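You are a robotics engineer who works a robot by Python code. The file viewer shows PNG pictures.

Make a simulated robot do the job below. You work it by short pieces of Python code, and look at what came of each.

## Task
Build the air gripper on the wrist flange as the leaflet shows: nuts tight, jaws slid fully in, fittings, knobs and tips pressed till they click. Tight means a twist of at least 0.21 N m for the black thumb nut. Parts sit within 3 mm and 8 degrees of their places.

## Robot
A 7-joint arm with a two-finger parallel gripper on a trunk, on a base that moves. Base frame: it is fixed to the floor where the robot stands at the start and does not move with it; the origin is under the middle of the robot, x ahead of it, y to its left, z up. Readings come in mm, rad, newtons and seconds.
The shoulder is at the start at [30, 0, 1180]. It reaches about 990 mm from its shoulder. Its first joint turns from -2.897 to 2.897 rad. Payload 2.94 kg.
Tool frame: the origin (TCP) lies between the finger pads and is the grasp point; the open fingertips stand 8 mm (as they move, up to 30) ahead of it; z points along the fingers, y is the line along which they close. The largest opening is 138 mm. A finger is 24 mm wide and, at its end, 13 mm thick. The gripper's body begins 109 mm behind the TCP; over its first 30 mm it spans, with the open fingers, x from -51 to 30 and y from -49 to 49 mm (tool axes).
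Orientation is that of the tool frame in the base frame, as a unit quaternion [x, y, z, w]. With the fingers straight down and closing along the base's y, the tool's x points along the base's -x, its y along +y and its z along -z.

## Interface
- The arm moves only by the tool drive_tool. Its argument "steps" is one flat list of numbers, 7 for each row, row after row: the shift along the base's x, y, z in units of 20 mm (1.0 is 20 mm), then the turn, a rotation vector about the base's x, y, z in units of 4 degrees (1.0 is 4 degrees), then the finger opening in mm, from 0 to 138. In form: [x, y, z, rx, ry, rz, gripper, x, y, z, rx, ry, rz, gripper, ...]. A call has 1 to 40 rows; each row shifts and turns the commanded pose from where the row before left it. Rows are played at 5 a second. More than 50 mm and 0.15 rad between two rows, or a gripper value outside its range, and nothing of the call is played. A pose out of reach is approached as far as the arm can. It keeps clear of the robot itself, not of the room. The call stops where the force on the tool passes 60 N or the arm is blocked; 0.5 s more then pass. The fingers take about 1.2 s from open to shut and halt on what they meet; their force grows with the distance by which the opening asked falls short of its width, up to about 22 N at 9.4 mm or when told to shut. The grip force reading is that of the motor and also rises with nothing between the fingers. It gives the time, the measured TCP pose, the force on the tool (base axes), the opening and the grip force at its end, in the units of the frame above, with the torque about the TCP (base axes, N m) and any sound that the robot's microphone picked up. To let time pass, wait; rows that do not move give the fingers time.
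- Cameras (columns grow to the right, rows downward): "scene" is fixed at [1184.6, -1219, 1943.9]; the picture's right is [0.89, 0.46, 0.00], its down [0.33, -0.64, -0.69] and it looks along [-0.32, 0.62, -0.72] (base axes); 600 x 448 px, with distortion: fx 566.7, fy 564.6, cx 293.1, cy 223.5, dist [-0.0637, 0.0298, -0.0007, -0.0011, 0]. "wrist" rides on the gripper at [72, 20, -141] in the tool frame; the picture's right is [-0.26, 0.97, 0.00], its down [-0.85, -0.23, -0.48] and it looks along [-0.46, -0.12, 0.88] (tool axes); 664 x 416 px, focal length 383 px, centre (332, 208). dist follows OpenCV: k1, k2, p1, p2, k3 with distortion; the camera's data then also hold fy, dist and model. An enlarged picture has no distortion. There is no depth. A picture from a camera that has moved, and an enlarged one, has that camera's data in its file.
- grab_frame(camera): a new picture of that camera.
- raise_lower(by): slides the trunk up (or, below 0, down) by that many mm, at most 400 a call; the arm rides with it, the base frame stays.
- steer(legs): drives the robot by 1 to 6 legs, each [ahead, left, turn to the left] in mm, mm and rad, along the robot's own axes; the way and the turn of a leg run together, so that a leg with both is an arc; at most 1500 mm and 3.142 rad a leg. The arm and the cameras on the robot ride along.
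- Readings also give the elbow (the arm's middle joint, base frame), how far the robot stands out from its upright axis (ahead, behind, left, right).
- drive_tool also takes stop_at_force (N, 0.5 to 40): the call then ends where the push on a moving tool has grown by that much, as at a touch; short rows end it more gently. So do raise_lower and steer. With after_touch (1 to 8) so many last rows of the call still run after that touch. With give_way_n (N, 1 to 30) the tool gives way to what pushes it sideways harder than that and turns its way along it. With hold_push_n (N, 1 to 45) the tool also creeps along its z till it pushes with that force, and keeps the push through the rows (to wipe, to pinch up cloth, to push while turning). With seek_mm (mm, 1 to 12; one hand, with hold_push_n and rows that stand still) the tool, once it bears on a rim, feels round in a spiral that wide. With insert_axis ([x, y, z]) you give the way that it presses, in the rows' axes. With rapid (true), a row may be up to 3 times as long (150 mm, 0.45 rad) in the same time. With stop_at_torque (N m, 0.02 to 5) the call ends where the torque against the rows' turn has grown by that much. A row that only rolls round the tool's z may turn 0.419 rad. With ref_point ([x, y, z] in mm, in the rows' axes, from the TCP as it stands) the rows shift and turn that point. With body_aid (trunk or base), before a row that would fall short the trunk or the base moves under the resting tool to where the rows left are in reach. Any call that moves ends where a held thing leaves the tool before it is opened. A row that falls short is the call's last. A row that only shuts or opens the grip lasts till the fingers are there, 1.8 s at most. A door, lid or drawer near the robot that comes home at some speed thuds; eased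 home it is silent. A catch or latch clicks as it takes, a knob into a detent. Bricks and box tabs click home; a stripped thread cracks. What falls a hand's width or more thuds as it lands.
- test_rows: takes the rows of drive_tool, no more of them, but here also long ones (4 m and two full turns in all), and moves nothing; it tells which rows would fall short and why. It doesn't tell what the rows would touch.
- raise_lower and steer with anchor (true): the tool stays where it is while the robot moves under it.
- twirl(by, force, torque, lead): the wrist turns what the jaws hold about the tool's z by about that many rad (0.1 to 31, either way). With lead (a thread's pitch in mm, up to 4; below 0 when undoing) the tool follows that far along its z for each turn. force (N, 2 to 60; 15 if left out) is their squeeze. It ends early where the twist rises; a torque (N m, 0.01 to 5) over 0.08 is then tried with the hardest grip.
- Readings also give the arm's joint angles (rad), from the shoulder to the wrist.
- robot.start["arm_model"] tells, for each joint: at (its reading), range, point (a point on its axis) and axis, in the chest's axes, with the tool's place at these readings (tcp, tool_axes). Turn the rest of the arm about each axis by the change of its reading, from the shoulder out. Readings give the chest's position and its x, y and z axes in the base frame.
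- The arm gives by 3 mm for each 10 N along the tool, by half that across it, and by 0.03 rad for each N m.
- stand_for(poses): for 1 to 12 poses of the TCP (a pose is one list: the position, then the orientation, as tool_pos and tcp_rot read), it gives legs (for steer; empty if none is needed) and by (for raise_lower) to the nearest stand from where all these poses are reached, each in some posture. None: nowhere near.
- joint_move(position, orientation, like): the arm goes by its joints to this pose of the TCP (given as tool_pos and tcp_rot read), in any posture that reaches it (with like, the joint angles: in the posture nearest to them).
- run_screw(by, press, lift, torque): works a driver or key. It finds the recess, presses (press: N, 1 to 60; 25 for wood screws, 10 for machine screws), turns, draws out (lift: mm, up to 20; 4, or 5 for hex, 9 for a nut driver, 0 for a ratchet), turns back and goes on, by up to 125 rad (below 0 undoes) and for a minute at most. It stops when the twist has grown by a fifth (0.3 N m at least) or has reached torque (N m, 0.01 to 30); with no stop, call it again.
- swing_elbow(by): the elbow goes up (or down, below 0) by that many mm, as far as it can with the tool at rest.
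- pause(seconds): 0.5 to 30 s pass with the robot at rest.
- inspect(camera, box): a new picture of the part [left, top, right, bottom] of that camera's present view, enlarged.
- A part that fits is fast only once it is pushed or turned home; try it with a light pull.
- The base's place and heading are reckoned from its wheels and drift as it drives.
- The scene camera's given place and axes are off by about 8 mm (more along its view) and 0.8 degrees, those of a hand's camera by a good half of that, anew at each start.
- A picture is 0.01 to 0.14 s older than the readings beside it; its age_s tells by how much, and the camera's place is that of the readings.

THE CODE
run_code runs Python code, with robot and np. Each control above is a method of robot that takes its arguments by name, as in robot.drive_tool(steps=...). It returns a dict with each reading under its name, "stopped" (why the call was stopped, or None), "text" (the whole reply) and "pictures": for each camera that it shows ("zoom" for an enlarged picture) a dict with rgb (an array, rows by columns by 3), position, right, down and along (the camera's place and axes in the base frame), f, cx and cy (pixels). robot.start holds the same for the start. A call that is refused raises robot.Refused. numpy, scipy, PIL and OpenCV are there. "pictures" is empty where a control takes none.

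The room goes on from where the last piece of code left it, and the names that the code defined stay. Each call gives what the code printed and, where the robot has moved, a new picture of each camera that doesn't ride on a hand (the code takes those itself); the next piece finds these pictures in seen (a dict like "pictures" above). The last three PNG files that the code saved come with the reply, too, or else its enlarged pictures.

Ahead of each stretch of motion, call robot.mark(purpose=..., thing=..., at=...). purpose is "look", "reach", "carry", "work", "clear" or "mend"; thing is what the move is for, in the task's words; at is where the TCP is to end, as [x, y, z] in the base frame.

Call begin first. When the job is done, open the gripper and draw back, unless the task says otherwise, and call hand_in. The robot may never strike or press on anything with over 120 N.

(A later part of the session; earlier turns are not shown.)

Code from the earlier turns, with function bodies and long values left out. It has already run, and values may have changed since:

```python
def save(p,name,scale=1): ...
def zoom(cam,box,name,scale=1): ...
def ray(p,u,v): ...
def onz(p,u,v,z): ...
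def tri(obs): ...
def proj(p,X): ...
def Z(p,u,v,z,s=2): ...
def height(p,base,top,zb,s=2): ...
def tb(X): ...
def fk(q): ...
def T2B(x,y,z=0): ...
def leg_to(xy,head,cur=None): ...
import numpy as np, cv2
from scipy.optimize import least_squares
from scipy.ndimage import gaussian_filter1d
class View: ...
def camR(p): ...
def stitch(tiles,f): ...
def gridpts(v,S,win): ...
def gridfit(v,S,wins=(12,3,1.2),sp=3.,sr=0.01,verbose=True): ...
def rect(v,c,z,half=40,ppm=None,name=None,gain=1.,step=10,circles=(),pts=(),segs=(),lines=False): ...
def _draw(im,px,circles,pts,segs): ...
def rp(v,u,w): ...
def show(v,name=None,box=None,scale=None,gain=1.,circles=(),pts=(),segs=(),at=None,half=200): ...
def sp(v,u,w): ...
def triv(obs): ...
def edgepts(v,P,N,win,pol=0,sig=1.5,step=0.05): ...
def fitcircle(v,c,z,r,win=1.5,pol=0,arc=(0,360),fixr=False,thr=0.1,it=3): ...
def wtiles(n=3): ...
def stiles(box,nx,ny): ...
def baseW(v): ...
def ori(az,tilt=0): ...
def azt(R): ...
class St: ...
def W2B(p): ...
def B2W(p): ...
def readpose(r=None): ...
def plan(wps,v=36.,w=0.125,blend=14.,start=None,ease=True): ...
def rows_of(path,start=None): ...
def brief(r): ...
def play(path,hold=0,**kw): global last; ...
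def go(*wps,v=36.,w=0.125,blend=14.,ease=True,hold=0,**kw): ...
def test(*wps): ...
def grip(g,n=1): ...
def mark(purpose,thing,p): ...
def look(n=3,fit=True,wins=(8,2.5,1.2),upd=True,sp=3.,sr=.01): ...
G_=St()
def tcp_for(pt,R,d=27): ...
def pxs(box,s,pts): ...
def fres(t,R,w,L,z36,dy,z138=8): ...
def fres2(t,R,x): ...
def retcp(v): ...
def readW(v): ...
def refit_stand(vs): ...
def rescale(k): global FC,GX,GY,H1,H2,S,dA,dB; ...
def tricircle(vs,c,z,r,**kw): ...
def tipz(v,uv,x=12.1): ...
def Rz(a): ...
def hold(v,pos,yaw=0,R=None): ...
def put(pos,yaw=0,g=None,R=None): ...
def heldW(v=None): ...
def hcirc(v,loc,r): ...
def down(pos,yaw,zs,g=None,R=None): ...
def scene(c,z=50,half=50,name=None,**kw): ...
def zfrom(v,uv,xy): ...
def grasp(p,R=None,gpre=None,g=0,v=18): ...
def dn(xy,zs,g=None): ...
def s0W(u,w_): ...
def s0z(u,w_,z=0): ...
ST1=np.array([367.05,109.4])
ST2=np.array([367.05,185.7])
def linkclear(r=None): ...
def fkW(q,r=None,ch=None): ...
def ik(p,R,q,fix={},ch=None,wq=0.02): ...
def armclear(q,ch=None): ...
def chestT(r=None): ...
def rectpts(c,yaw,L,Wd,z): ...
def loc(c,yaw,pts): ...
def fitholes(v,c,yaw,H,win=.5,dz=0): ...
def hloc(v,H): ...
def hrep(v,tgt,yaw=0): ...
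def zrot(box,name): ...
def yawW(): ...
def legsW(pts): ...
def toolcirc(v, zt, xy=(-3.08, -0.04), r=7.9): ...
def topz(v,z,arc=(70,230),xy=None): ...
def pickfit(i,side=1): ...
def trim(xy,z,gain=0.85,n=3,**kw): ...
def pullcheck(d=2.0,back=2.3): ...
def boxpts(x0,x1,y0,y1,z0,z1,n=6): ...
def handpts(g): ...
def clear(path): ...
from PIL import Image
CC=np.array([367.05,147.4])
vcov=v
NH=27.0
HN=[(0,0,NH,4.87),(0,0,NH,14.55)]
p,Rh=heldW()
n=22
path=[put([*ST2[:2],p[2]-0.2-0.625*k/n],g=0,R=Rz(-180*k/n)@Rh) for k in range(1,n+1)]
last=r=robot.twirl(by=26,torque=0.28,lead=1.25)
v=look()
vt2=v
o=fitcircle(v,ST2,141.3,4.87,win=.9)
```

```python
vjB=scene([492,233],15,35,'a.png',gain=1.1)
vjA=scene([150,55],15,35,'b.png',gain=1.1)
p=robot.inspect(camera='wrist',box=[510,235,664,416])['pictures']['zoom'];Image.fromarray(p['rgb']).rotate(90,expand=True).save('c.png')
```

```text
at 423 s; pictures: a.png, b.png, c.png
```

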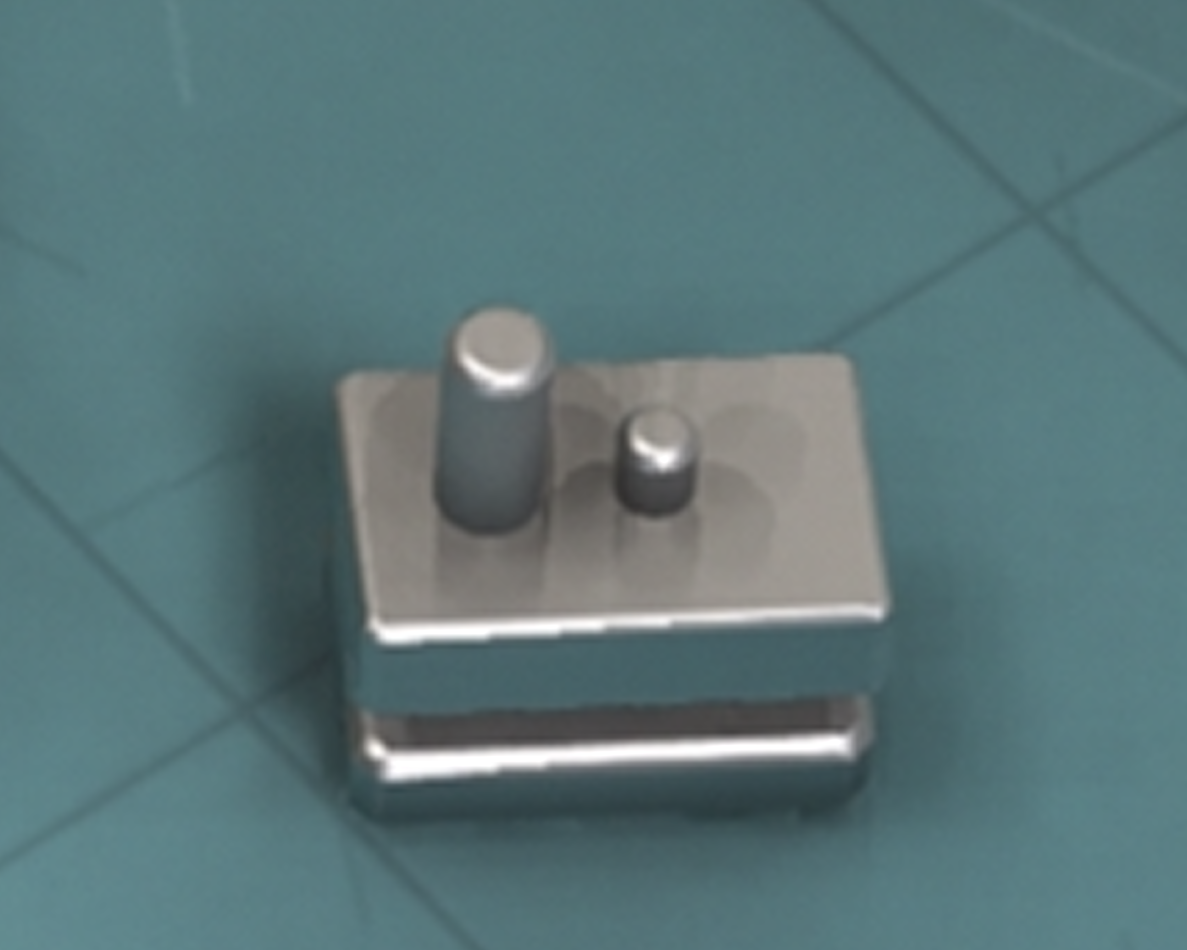

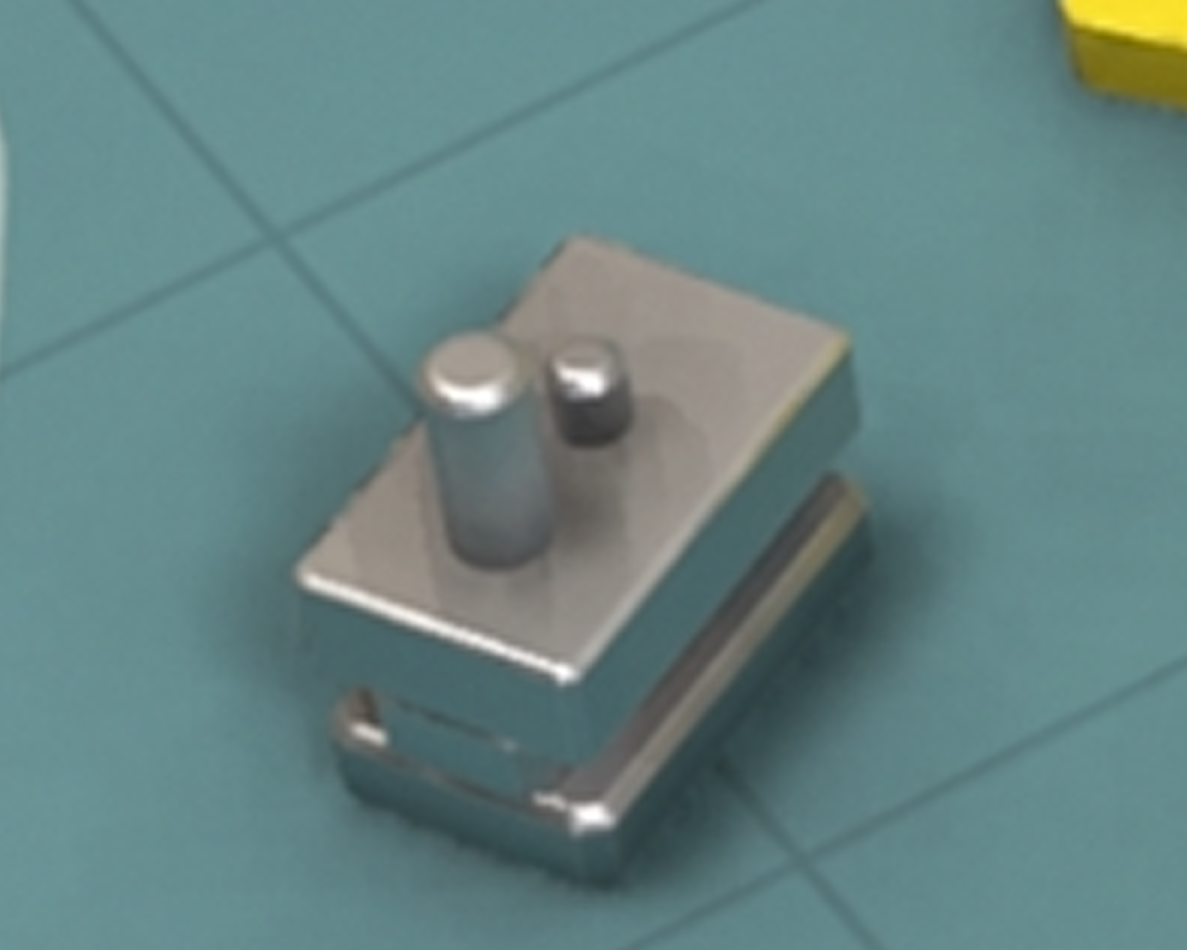

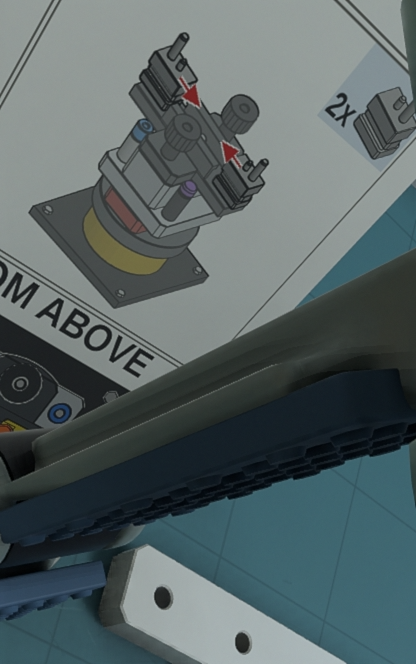

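```python
rect(vjB,[492,233],22,half=32,name='a.png',step=5)
rect(vt2,[492,233],22,half=32,name='b.png',step=5)
rect(vcov,[150,55],22,half=32,name='c.png',step=5)
```

```text
at 423 s; pictures: a.png, b.png, c.png
```

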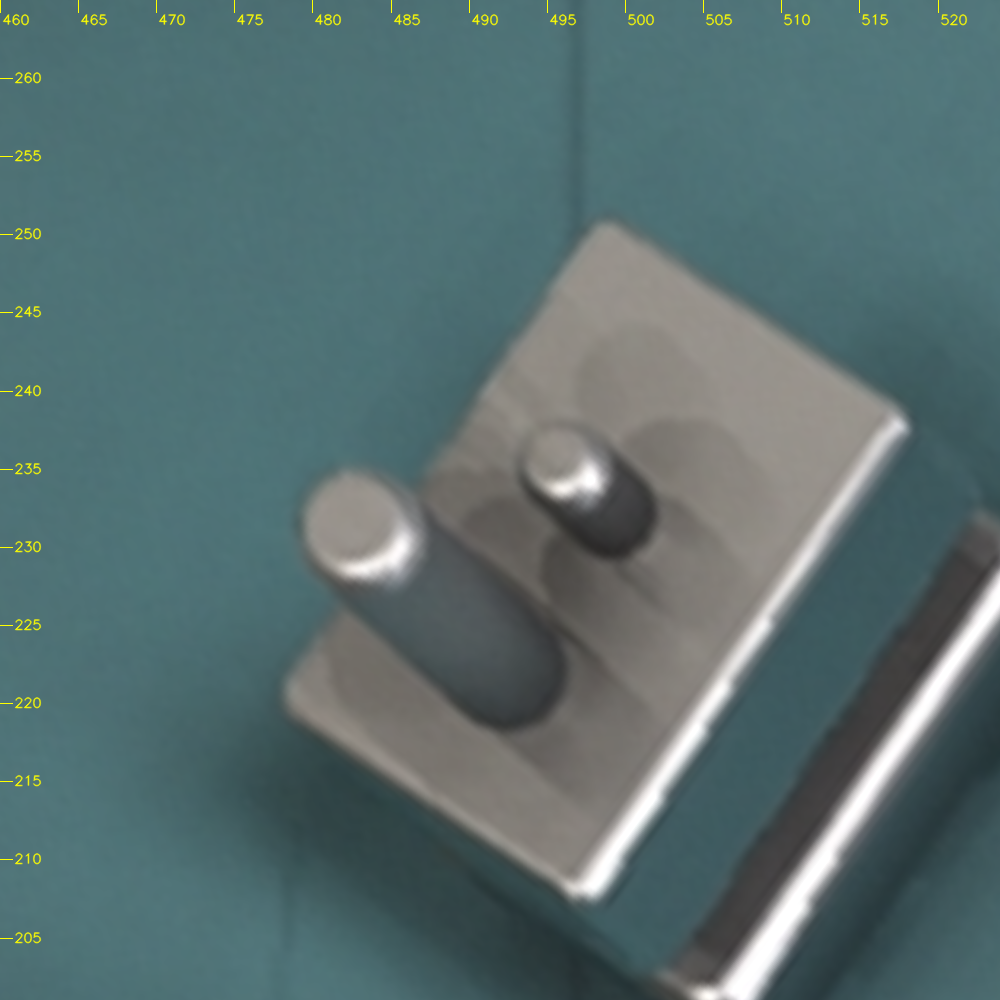

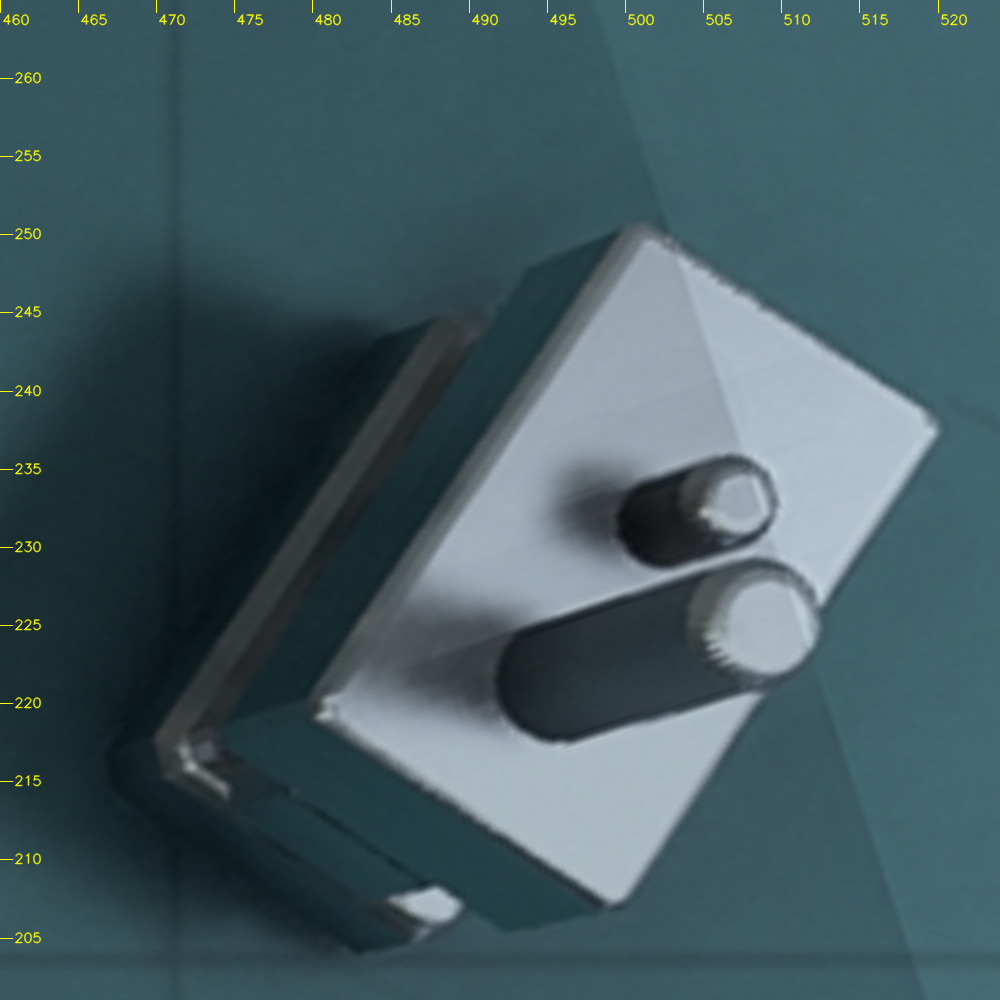

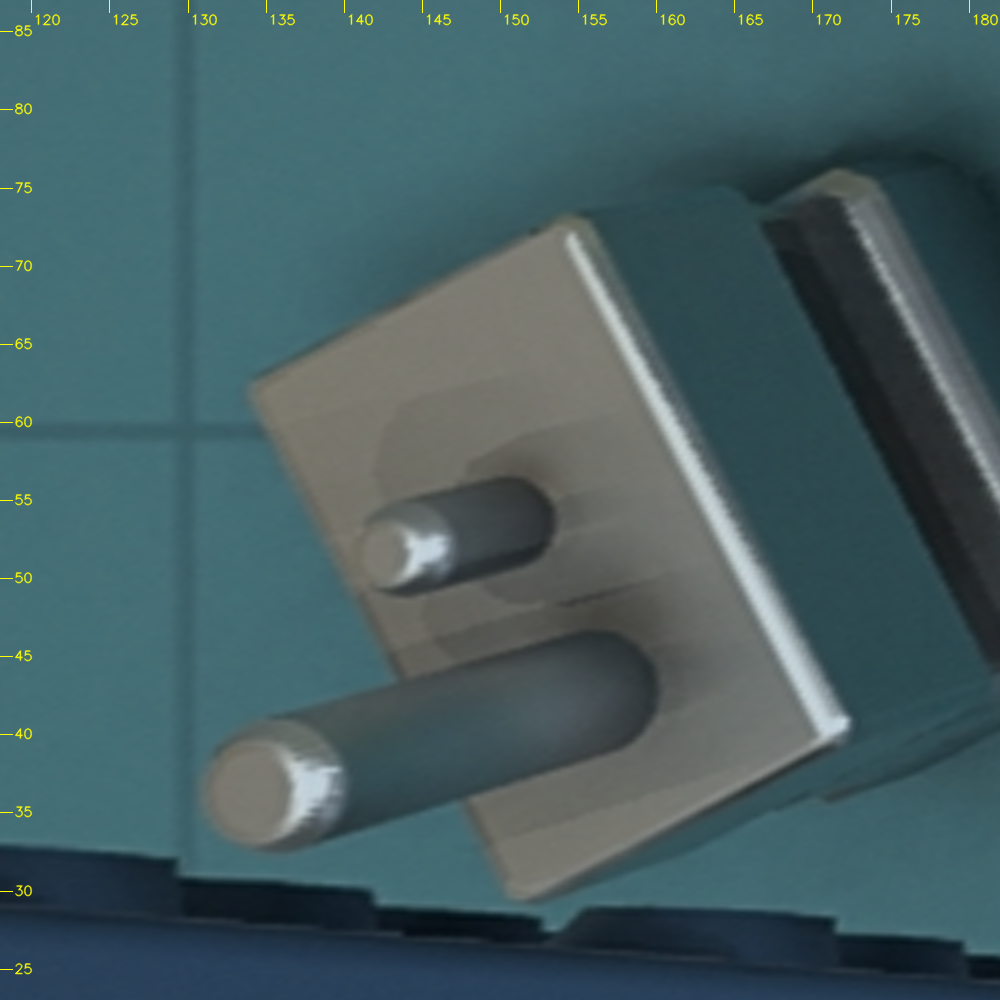

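```python
def tri2(v1,p1,z1,v2,p2,z2):
    return triv([(v1,v1.proj(np.array([*p1,z1]))),(v2,v2.proj(np.array([*p2,z2])))])
Pt=tri2(vjB,(482.6,231.6),22,vt2,(509.2,224.9),22);Ps=tri2(vjB,(495.5,235.7),22,vt2,(507.3,232.7),22)
Bt=tri2(vjB,(492.3,222.2),22,vt2,(495.7,221.4),22);Bs=tri2(vjB,(499.2,232.2),22,vt2,(502.4,231.6),22)
print(Pt,Ps,Bt,Bs)
d=Ps[0][:2]-Pt[0][:2];yawB=np.degrees(np.arctan2(d[1],d[0]));print(yawB,np.linalg.norm(d))
u=d/np.linalg.norm(d)
gB=Pt[0][:2]+u*5
p0=G_.p.copy();R=G_.Rt.copy()
path=plan([(p0+[0,0,36],R,44),(np.array([*(gB-[25,8]),195.]),ori(yawB+180),40),(np.array([*gB,150]),ori(yawB+180),38),(np.array([*gB,78]),ori(yawB+180),38)],blend=25)
clear(path)
mark('reach','jaw',path[-1][0])
r=play(path,hold=1)
v=look();vj=v
show(v,'a.png',at=[*gB,25],half=300,gain=1.3)
rect(v,gB,24.3,half=30,name='b.png',step=5)
```

```text
(array([493.93336135, 220.65491495,  42.25029719]), [0.22, 0.22]) (array([500.51143922, 230.61997306,  31.14506369]), [0.19, 0.19]) (array([493.78101247, 220.82315403,  24.68773266]), [0.02, 0.02]) (array([500.5516889 , 230.94242561,  24.48276866]), [0.05, 0.05])
56.57062517153741 11.940414213150472
min leaflet 71 (row 10 of 11) wall 338
t 425.1 read [498.2 224.9  77.4] [236.39   0.12  -0.39] F [-0.4  0.2  0.9] M [ 0.01  0.02 -0.02] open 37.8 gf 0.0 q [0.031, 0.483, -0.087, 2.15, 0.072, 0.511, 0.417] elb [460.  24. 641.] stop: None {"joints allow a turn about the tool's z of": [3.491, -4.538]}
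grid n=497/524 lines x[-2, -1, 0, 1, 2] y[0, 1, 2, 3, 4, 5, 6] rms 0.06 shift [-0.3  -0.99  0.07] rot(mrad) [ 1.6  0.9 -0. ] sd [0.04 0.03 0.04]
vision tcp [497.97 224.45  77.49] [236.4    0.14  -0.15]  minus est [ 1.28 -0.38 -0.51] [ 0.6 -3.5 -3. ]
at 425 s; pictures: scene, a.png, b.png
```

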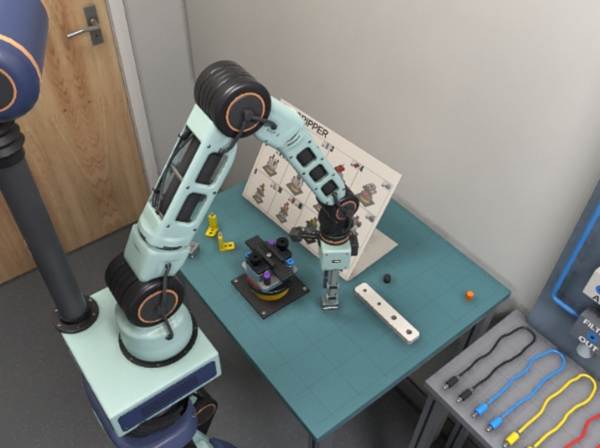

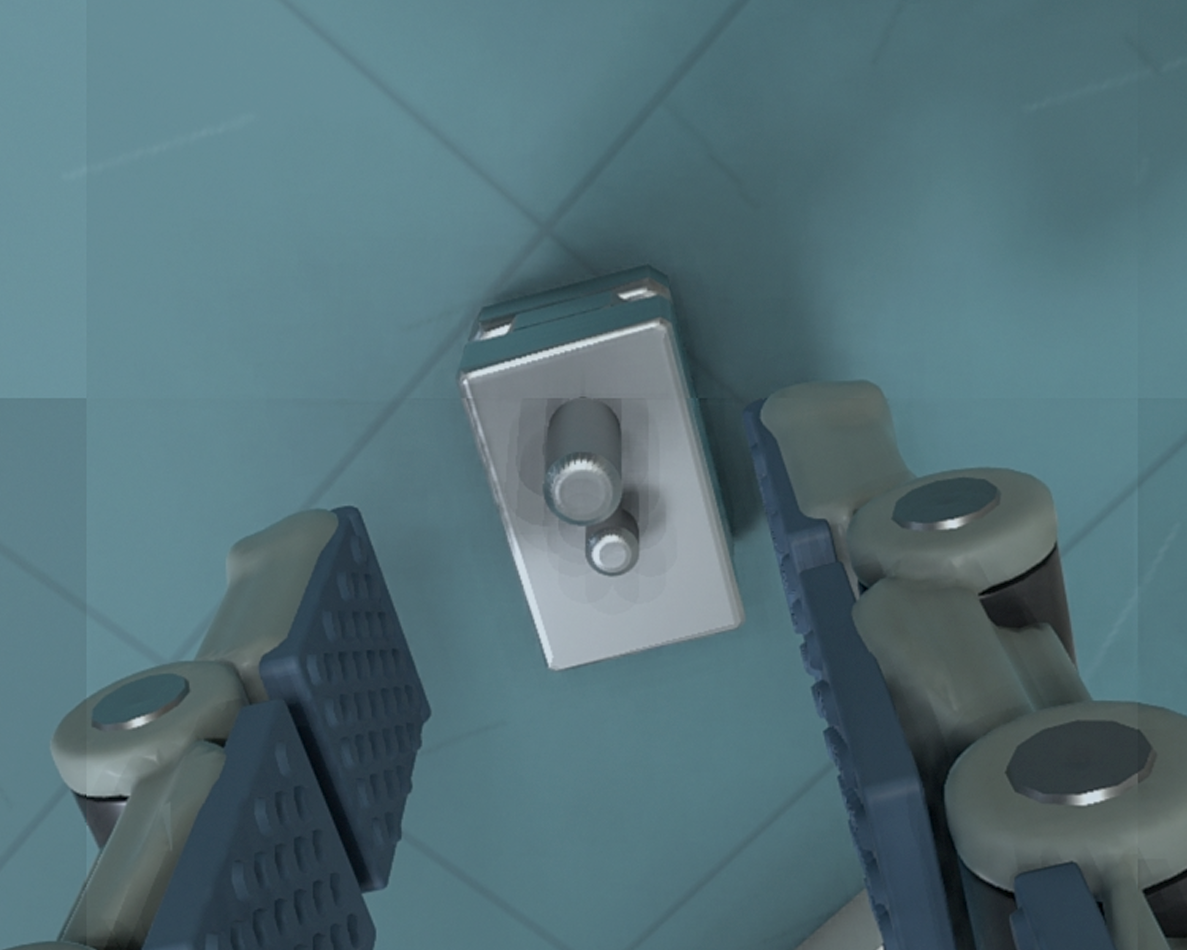

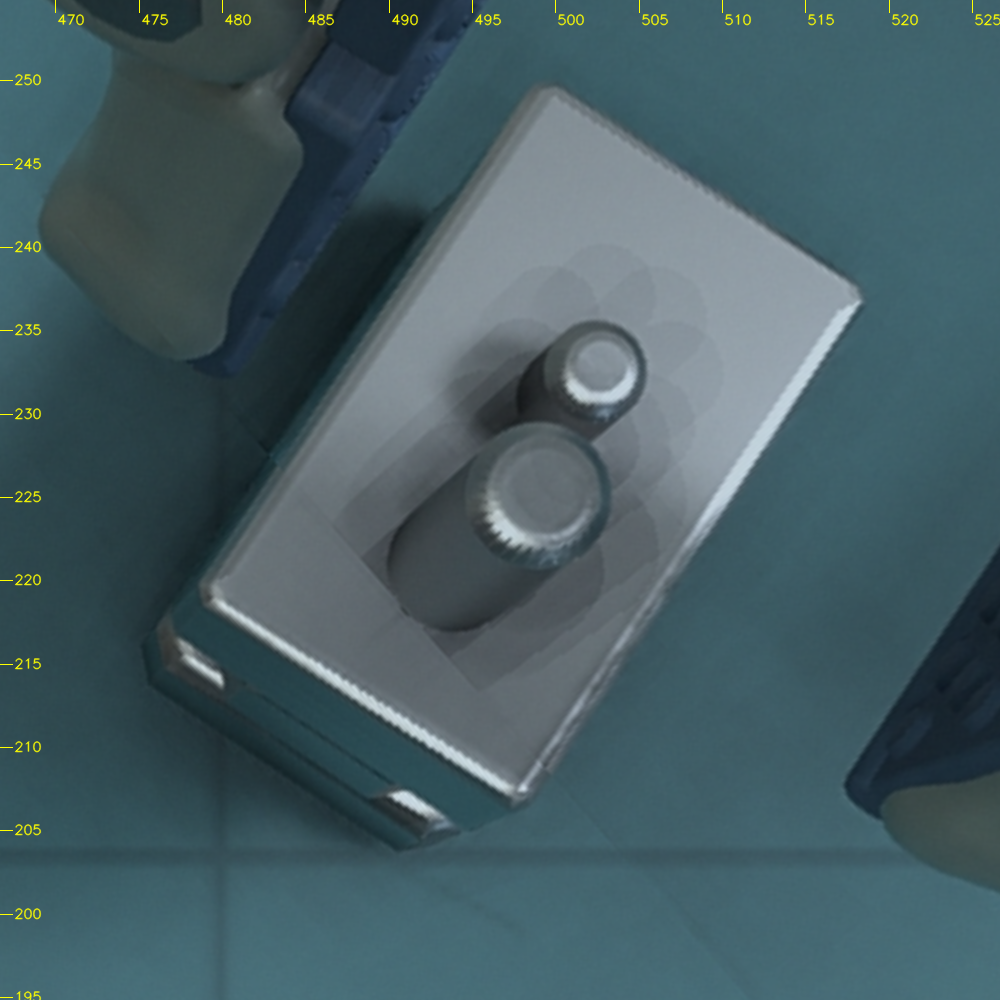

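```python
import cv2
from PIL import ImageDraw
def rectL(v,c,yaw,z,hx=30,hy=20,ppm=16,name=None,gain=1.0,step=2,ret=False):
    xs=np.arange(-hx,hx,1/ppm);ys=np.arange(hy,-hy,-1/ppm)
    Xg,Yg=np.meshgrid(xs,ys);P=np.stack([Xg,Yg],-1)@Rz(yaw)[:2,:2].T+np.array(c[:2])
    P=np.concatenate([P,np.full(Xg.shape+(1,),z)],-1).reshape(-1,3)
    uv=v.proj(P).reshape(Xg.shape+(2,)).astype(np.float32)
    src=v.img if hasattr(v,'img') else v.rgb
    im=cv2.remap(np.ascontiguousarray(src),uv[...,0],uv[...,1],cv2.INTER_CUBIC)
    if ret: return im,xs,ys
    im=(255*(np.clip(im,0,255)/255.)**(1/gain)).astype(np.uint8)
    I=Image.fromarray(im);d=ImageDraw.Draw(I)
    for x in np.arange(-hx,hx+1):
        if x%step==0:
            u=(x+hx)*ppm;d.line([u,0,u,8],fill='yellow');d.text((u-5,10),'%d'%x,fill='yellow')
    for y in np.arange(-hy,hy+1):
        if y%step==0:
            w_=(hy-y)*ppm;d.line([0,w_,8,w_],fill='yellow');d.text((10,w_-5),'%d'%y,fill='yellow')
    if name: I.save(name)
    return I
Xt=tricircle([vj,vt2,vjB],Pt[0],42.25,2.9,win=.4)
Xs=tricircle([vj,vt2,vjB],Ps[0],31.15,1.75,win=.4)
ims=[rectL(vv,Pt[0],56.2,24.4,hx=34,hy=16) for vv in (vj,vt2,vjB)]
Image.fromarray(np.vstack([np.array(i) for i in ims])).save('a.png')
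```

```text
[493.93 220.78  41.67] [0.1, 0.25, 0.17] [(np.float64(3.15), 107), (np.float64(2.97), 66), (np.float64(3.42), 93)]
[500.65 230.72  30.56] [0.17, 0.13, 0.04] [(np.float64(2.17), 120), (np.float64(1.96), 89), (np.float64(2.21), 98)]
at 425 s; pictures: a.png
```

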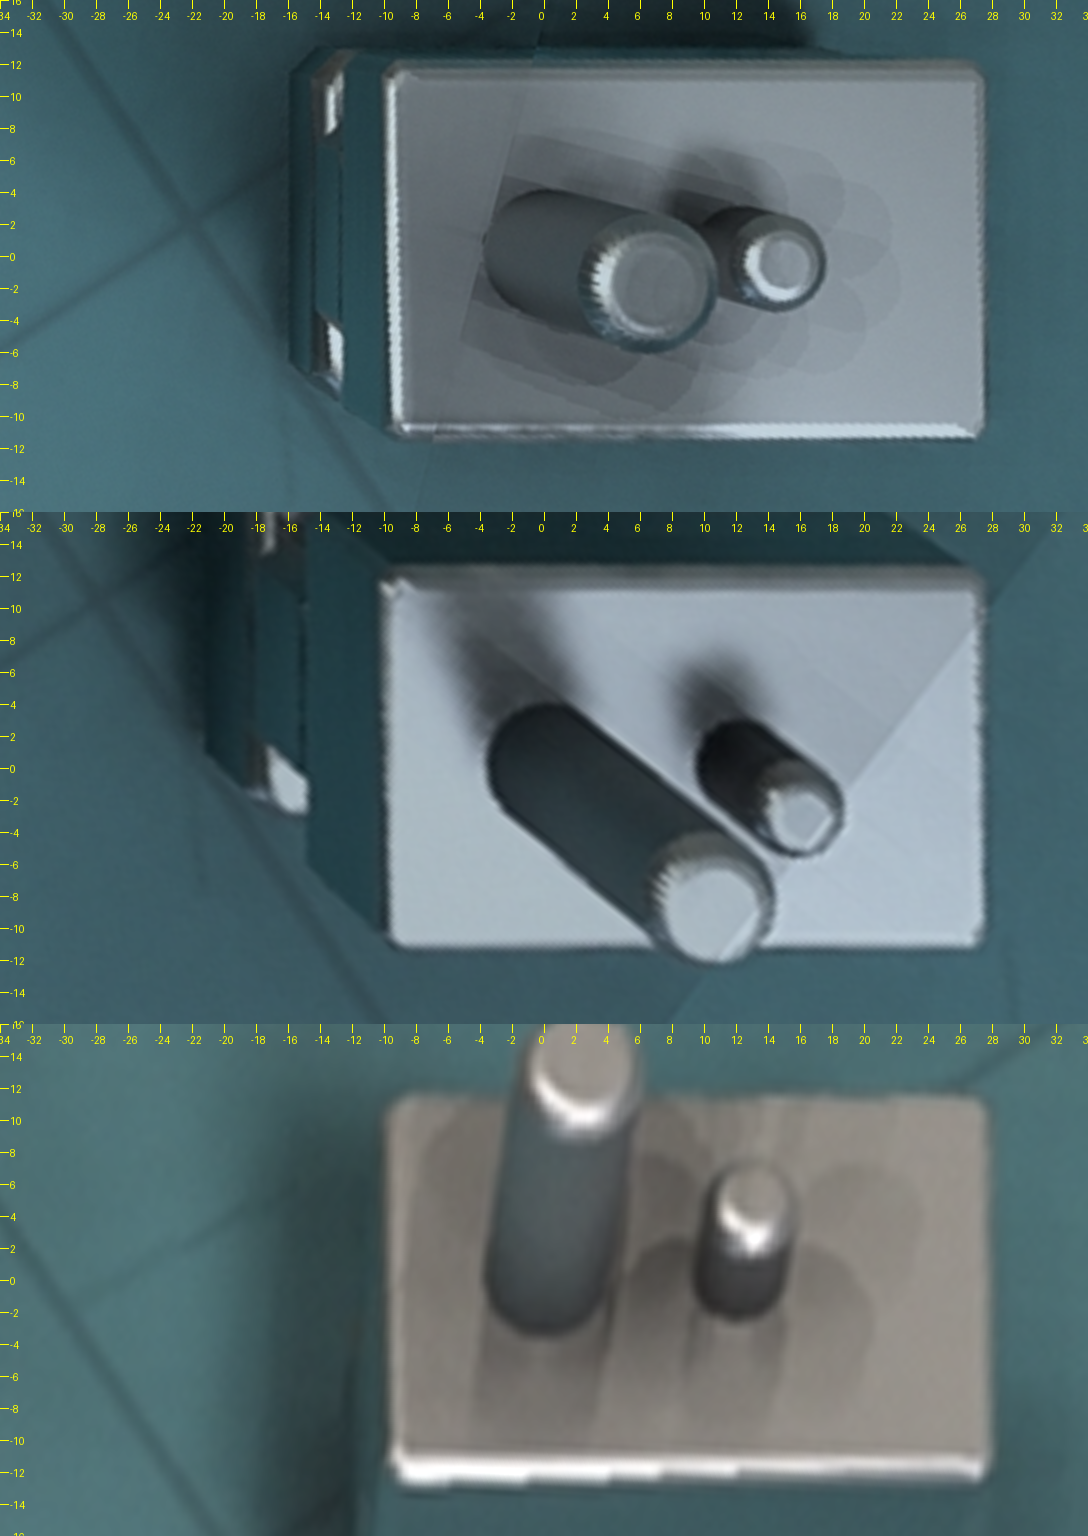

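```python
JB=Pt[0][:2]+Rz(56.2)[:2,:2]@np.array([.15,.3]);yawB=56.2
g=JB+Rz(yawB)[:2,:2]@np.array([4,0])
t=g+(G_.p[:2]-g)*.2
mark('reach','jaw',[*g,46.5])
r=grasp(np.array([*t,46.7]),R=ori(yawB+180),gpre=35)
v=look();vjg=v
rectL(v,JB,yawB,24.4,hx=34,hy=20,name='a.png')
print(fitcircle(v,JB,42.2,2.85,win=.5),JB)
scene(JB,25,40,'b.png')
```

```text
t 427.0 read [495.4 225.7  48. ] [236.53  -0.14  -0.08] F [-0. -1.  1.] M [-0.06  0.02  0.01] open 24.3 gf 21.8 q [0.045, 0.56, -0.068, 2.143, 0.087, 0.443, 0.403] elb [466.  52. 622.] stop: None {'mean force': [0.06, -0.48, 0.69], "joints allow a turn about the tool's z of": [3.491, -4.538]}
grid n=391/405 lines x[-2, -1, 0, 1, 2] y[0, 1, 2, 3, 4, 5] rms 0.06 shift [-0.18  0.19 -1.25] rot(mrad) [3.  1.7 0.3] sd [0.04 0.03 0.04]
vision tcp [495.12 225.41  47.18] [236.51  -0.25   0.13]  minus est [-1.26  1.1   0.48] [-2.4  4.3  5.3]
(array([493.506319  , 221.3059864 ,  42.2       ,   2.94040539]), 65, 120) [493.76751035 220.94645131]
at 427 s; pictures: scene, a.png, b.png
```

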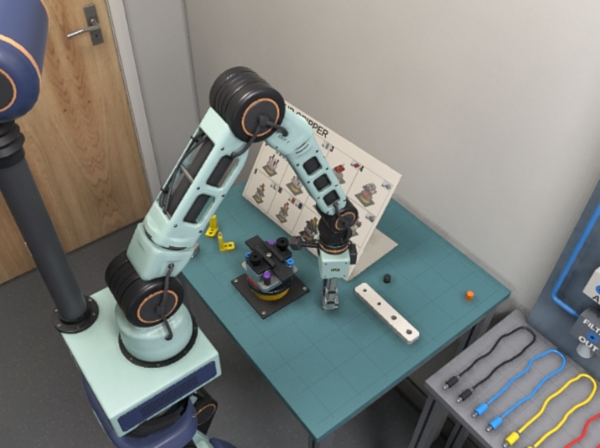

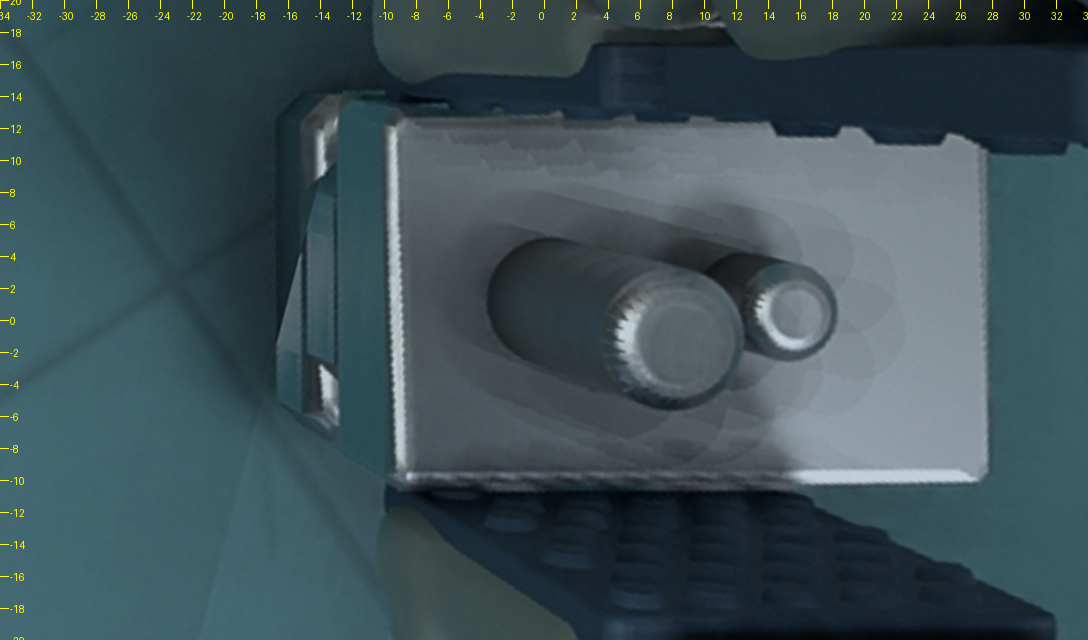

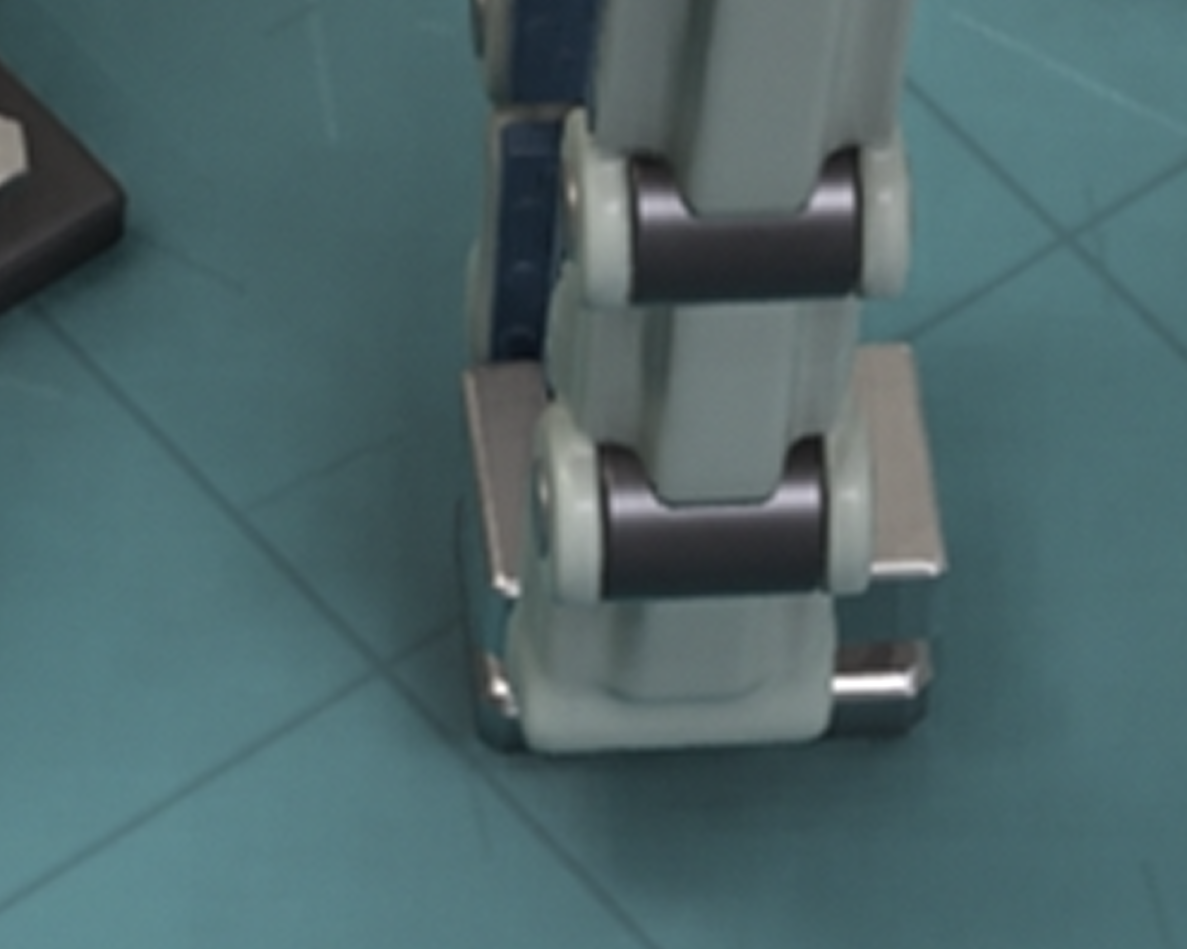

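```python
from scipy.ndimage import map_coordinates
def edgeL(v,c,yaw,z,a,b,win=1.2,pol=0,n=40):
    a=np.array(a,float);b=np.array(b,float);d=(b-a)/np.linalg.norm(b-a);nr=np.array([-d[1],d[0]])
    if abs(nr[0])>abs(nr[1]): nr*=np.sign(nr[0])
    else: nr*=np.sign(nr[1])
    s=np.linspace(0,1,n);o=np.arange(-win-.5,win+.5,.04)
    P=a+s[:,None,None]*(b-a)+o[None,:,None]*nr
    P=P@Rz(yaw)[:2,:2].T+np.array(c[:2]);P=np.concatenate([P,np.full(P.shape[:2]+(1,),z)],-1).reshape(-1,3)
    uv=v.proj(P);src=(v.img if hasattr(v,'img') else v.rgb).astype(float)
    I=np.stack([map_coordinates(src[...,k],[uv[:,1],uv[:,0]],order=1).reshape(n,-1) for k in range(3)],-1)
    D=gaussian_filter1d(I,3,axis=1,order=1);g=np.linalg.norm(D,axis=-1) if pol==0 else pol*D.sum(-1)
    g[:,np.abs(o)>win]=-1;k=g.argmax(1);off=o[k]
    L=np.linalg.norm(b-a)
    f=least_squares(lambda x:x[0]+x[1]*(s-.5)*L-off,[np.median(off),0],loss='cauchy',f_scale=.08)
    mid=(a+b)/2+nr*f.x[0];ang=np.degrees(f.x[1])*np.cross(np.r_[d,0],np.r_[nr,0])[2]
    return mid.round(2),round(float(ang),2),int((np.abs(f.fun)<.12).sum())
for vv,dy in ((vj,0),(vjg,1.2)):
    print('side',edgeL(vv,JB,yawB,24.4,(16.5,-11.6+dy),(26,-11.6+dy),pol=1),edgeL(vv,JB,yawB,24.4,(-8,-11.6+dy),(26,-11.6+dy),pol=1,win=.5),'inner',edgeL(vv,JB,yawB,24.4,(27.4,-9+dy),(27.4,8+dy),pol=-1),'outer',edgeL(vv,JB,yawB,24.4,(-9.7,-9+dy),(-9.7,9+dy),pol=1,win=.8),'foot',edgeL(vv,JB,yawB,0,(-9.7,-8+dy),(-9.7,8+dy),win=1))
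```

```text
side (array([ 21.25, -11.62]), 0.41, 40) (array([  9. , -11.6]), -0.0, 21) inner (array([27.29, -0.5 ]), -0.36, 40) outer (array([-9.91,  0.  ]), 0.91, 40) foot (array([-9.79,  0.  ]), -0.17, 39)
side (array([ 21.25, -10.15]), 0.8, 40) (array([  9.  , -10.43]), 1.19, 19) inner (array([27.65,  0.7 ]), 0.1, 40) outer (array([-9.59,  1.2 ]), 1.45, 40) foot (array([-9.36,  1.2 ]), 0.43, 33)
at 427 s; pictures: none, as the robot has not moved
```

```python
o=JB+Rz(yawB)[:2,:2]@np.array([.36,1.29])
hold(vjg,[*o,0],56.6)
for nm,a,b,pol in (('lipN',(-30,8.3),(-10,8.3),0),('lipS',(-30,-8.3),(10,-8.3),0),('outN',(-33,17.8),(-20,17.8),0),('outS',(-33,-17.8),(-20,-17.8),0),('endN',(-36.2,9),(-36.2,17),0),('endS',(-36.2,-17),(-36.2,-9),0)):
    print(nm,edgeL(vt2,CC,0,127.1,a,b,win=.9))
JP=np.array([434.2,147.4])
path=plan([put([*o,75],62,0),put([470,175,135],125,0),put([*JP,138],180,0),put([*JP,117.5],180,0)],blend=22)
clear(path)
mark('carry','jaw',path[-1][0])
r=play(path,hold=2)
v=look();vjh=v;hrep(v,[*JP,117.5],180)
rectL(v,CC,0,127.1,hx=60,hy=30,ppm=10,name='a.png',gain=1.8,step=4)
scene([420,147],122,45,'b.png',gain=1.5)
```

```text
held at [ 3.9  -0.15 47.19]
lipN (array([-20.  ,   8.78]), -0.05, 29)
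lipS (array([-10.  ,  -8.08]), -0.08, 40)
outN (array([-26.5 ,  17.68]), -0.02, 37)
outS (array([-26.5 , -16.92]), -0.02, 39)
endN (array([-35.4,  13. ]), 0.86, 32)
endS (array([-35.5, -13. ]), 1.1, 39)
min leaflet 72 (row 0 of 23) wall 337
t 432.1 read [431.1 146.5 164.8] [359.5   -0.25   0.06] F [-0.2 -0.4 -1.8] M [ 0.05  0.01 -0.02] open 24.3 gf 21.5 q [0.169, 0.113, 0.258, 2.358, -0.054, 0.677, -1.431] elb [457. -97. 688.] stop: None {'mean force': [-0.17, 0.27, -1.86], "joints allow a turn about the tool's z of": [4.538, -1.571]}
grid n=471/481 lines x[-7, -6, -5, -4, -3, -2, -1] y[-1, 0, 1, 2, 3] rms 0.06 shift [ 0.22 -1.86 -1.13] rot(mrad) [-2.2  0.3  1.6] sd [0.04 0.07 0.04]
vision tcp [430.91 146.55 165.12] [359.52  -0.29   0.23]  minus est [ 0.82 -0.81  0.44] [-1.8 -0.7 -6.7]
held - target [ 0.85 -0.93  0.44] rot deg [-0.1  -0.04 -0.39]
at 432 s; pictures: scene, a.png, b.png
```

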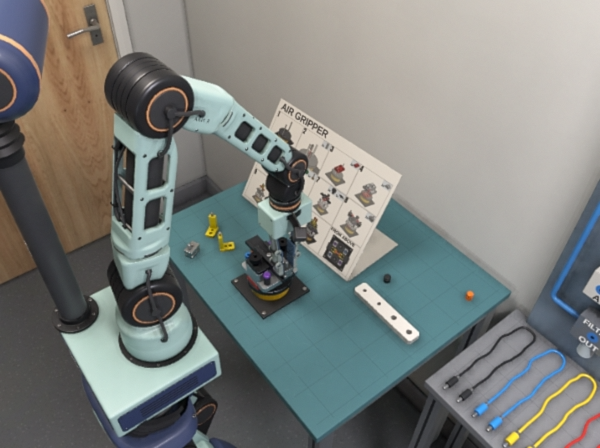

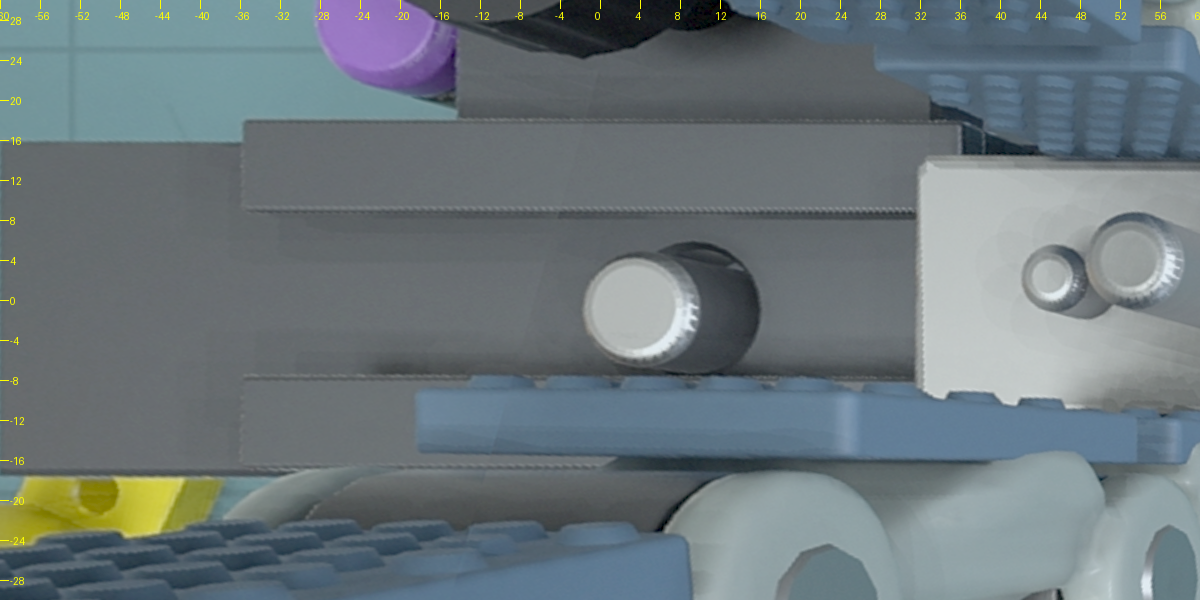

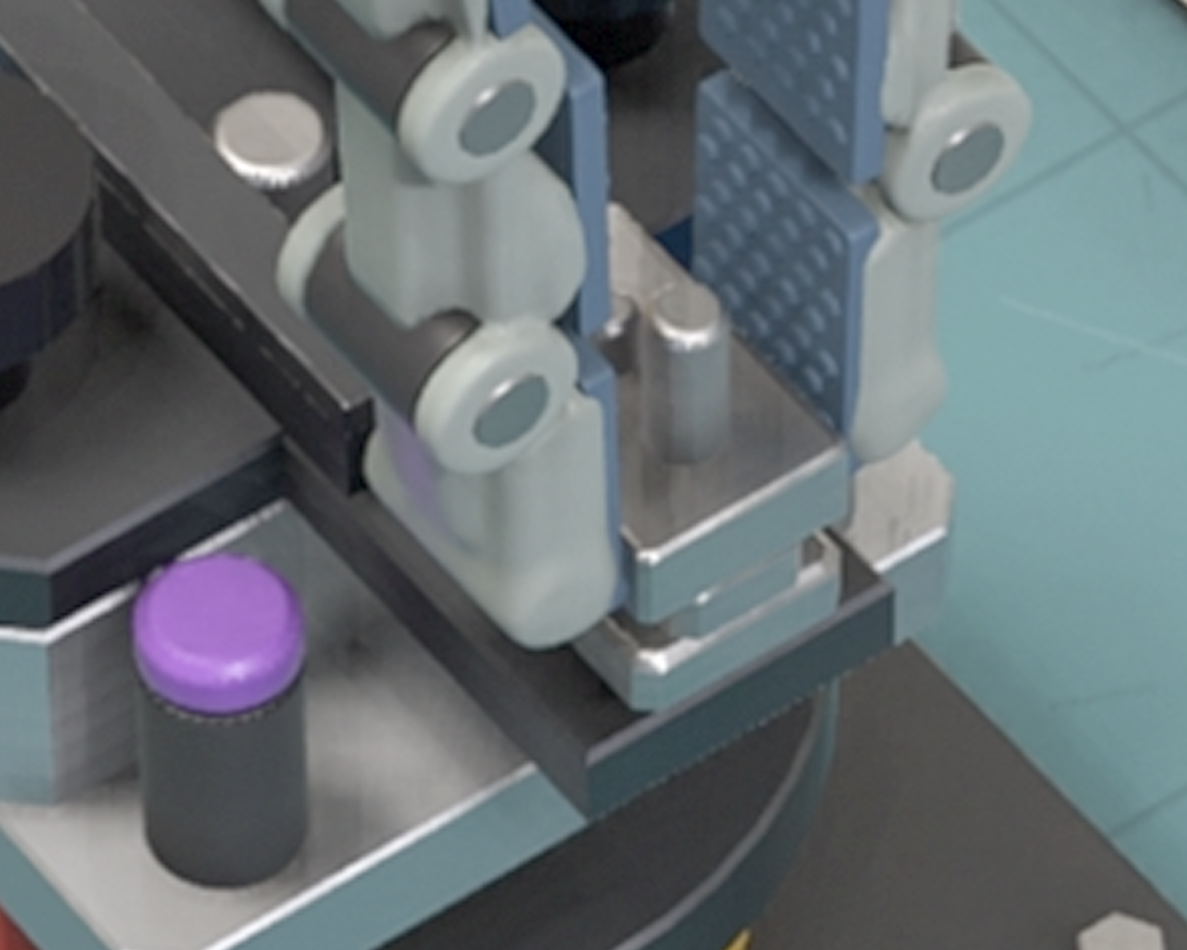

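```python
for nm,a,b,pol in (('lipN',(-30,8.8),(25,8.8),0),('lipS',(-34,-8),(-20,-8),0),('outN',(-10,17.8),(30,17.8),0),('outS',(-34,-16.8),(-20,-16.8),0)):
    print(nm,edgeL(vjh,CC,0,127.1,a,b,win=.7))
YR=147.9
p,Rh=heldW()
t=np.array([p[0]-.8,p[1]+(YR-p[1])*.85])
path=[put([*(p[:2]+(t-p[:2])*min(1,(k+1)/2)),z],180,0) for k,z in enumerate([117.2,116.4,115.6,114.9,114.3,113.7,113.1,112.5])]
mark('carry','jaw',path[4][0])
r=play(path,hold=1,stop_at_force=3)
v=look();hrep(v,[JP[0],YR,114.3],180)
scene([420,147],122,45,'b.png',gain=1.5)
```

```text
lipN (array([-2.5 ,  8.99]), -0.21, 40)
lipS (array([-27.  ,  -7.61]), 2.0, 20)
outN (array([10.  , 17.63]), -0.17, 33)
outS (array([-27.  , -16.79]), 2.93, 22)
t 434.2 read [428.2 149.5 161. ] [359.97   0.18  -0.31] F [0.6 0.1 0.2] M [-0.02 -0.01  0.02] open 24.3 gf 22.2 q [0.173, 0.12, 0.258, 2.361, -0.049, 0.66, -1.449] elb [458. -94. 688.] stop: stopped in row 8: the force on the tool changed by as much as was asked; the commanded pose now lies on the row's line, as far along as the tool got {"joints allow a turn about the tool's z of": [4.538, -1.571], 'stopped in row 8': "the force on the tool changed by as much as was asked; the commanded pose now lies on the row's line, as far along as the tool got"}
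grid n=460/467 lines x[-7, -6, -5, -4, -3, -2, -1] y[-1, 0, 1, 2, 3] rms 0.06 shift [ 0.45 -1.25 -1.07] rot(mrad) [-0.1  0.5  1.4] sd [0.04 0.07 0.04]
vision tcp [430.37 147.32 161.62] [ 0.02  0.07 -0.04]  minus est [ 2.2  -2.17  0.63] [-4.8 -2.   0.9]
held - target [ 0.01 -0.4   0.12] rot deg [0.17 0.32 0.12]
at 434 s; pictures: scene, b.png
```

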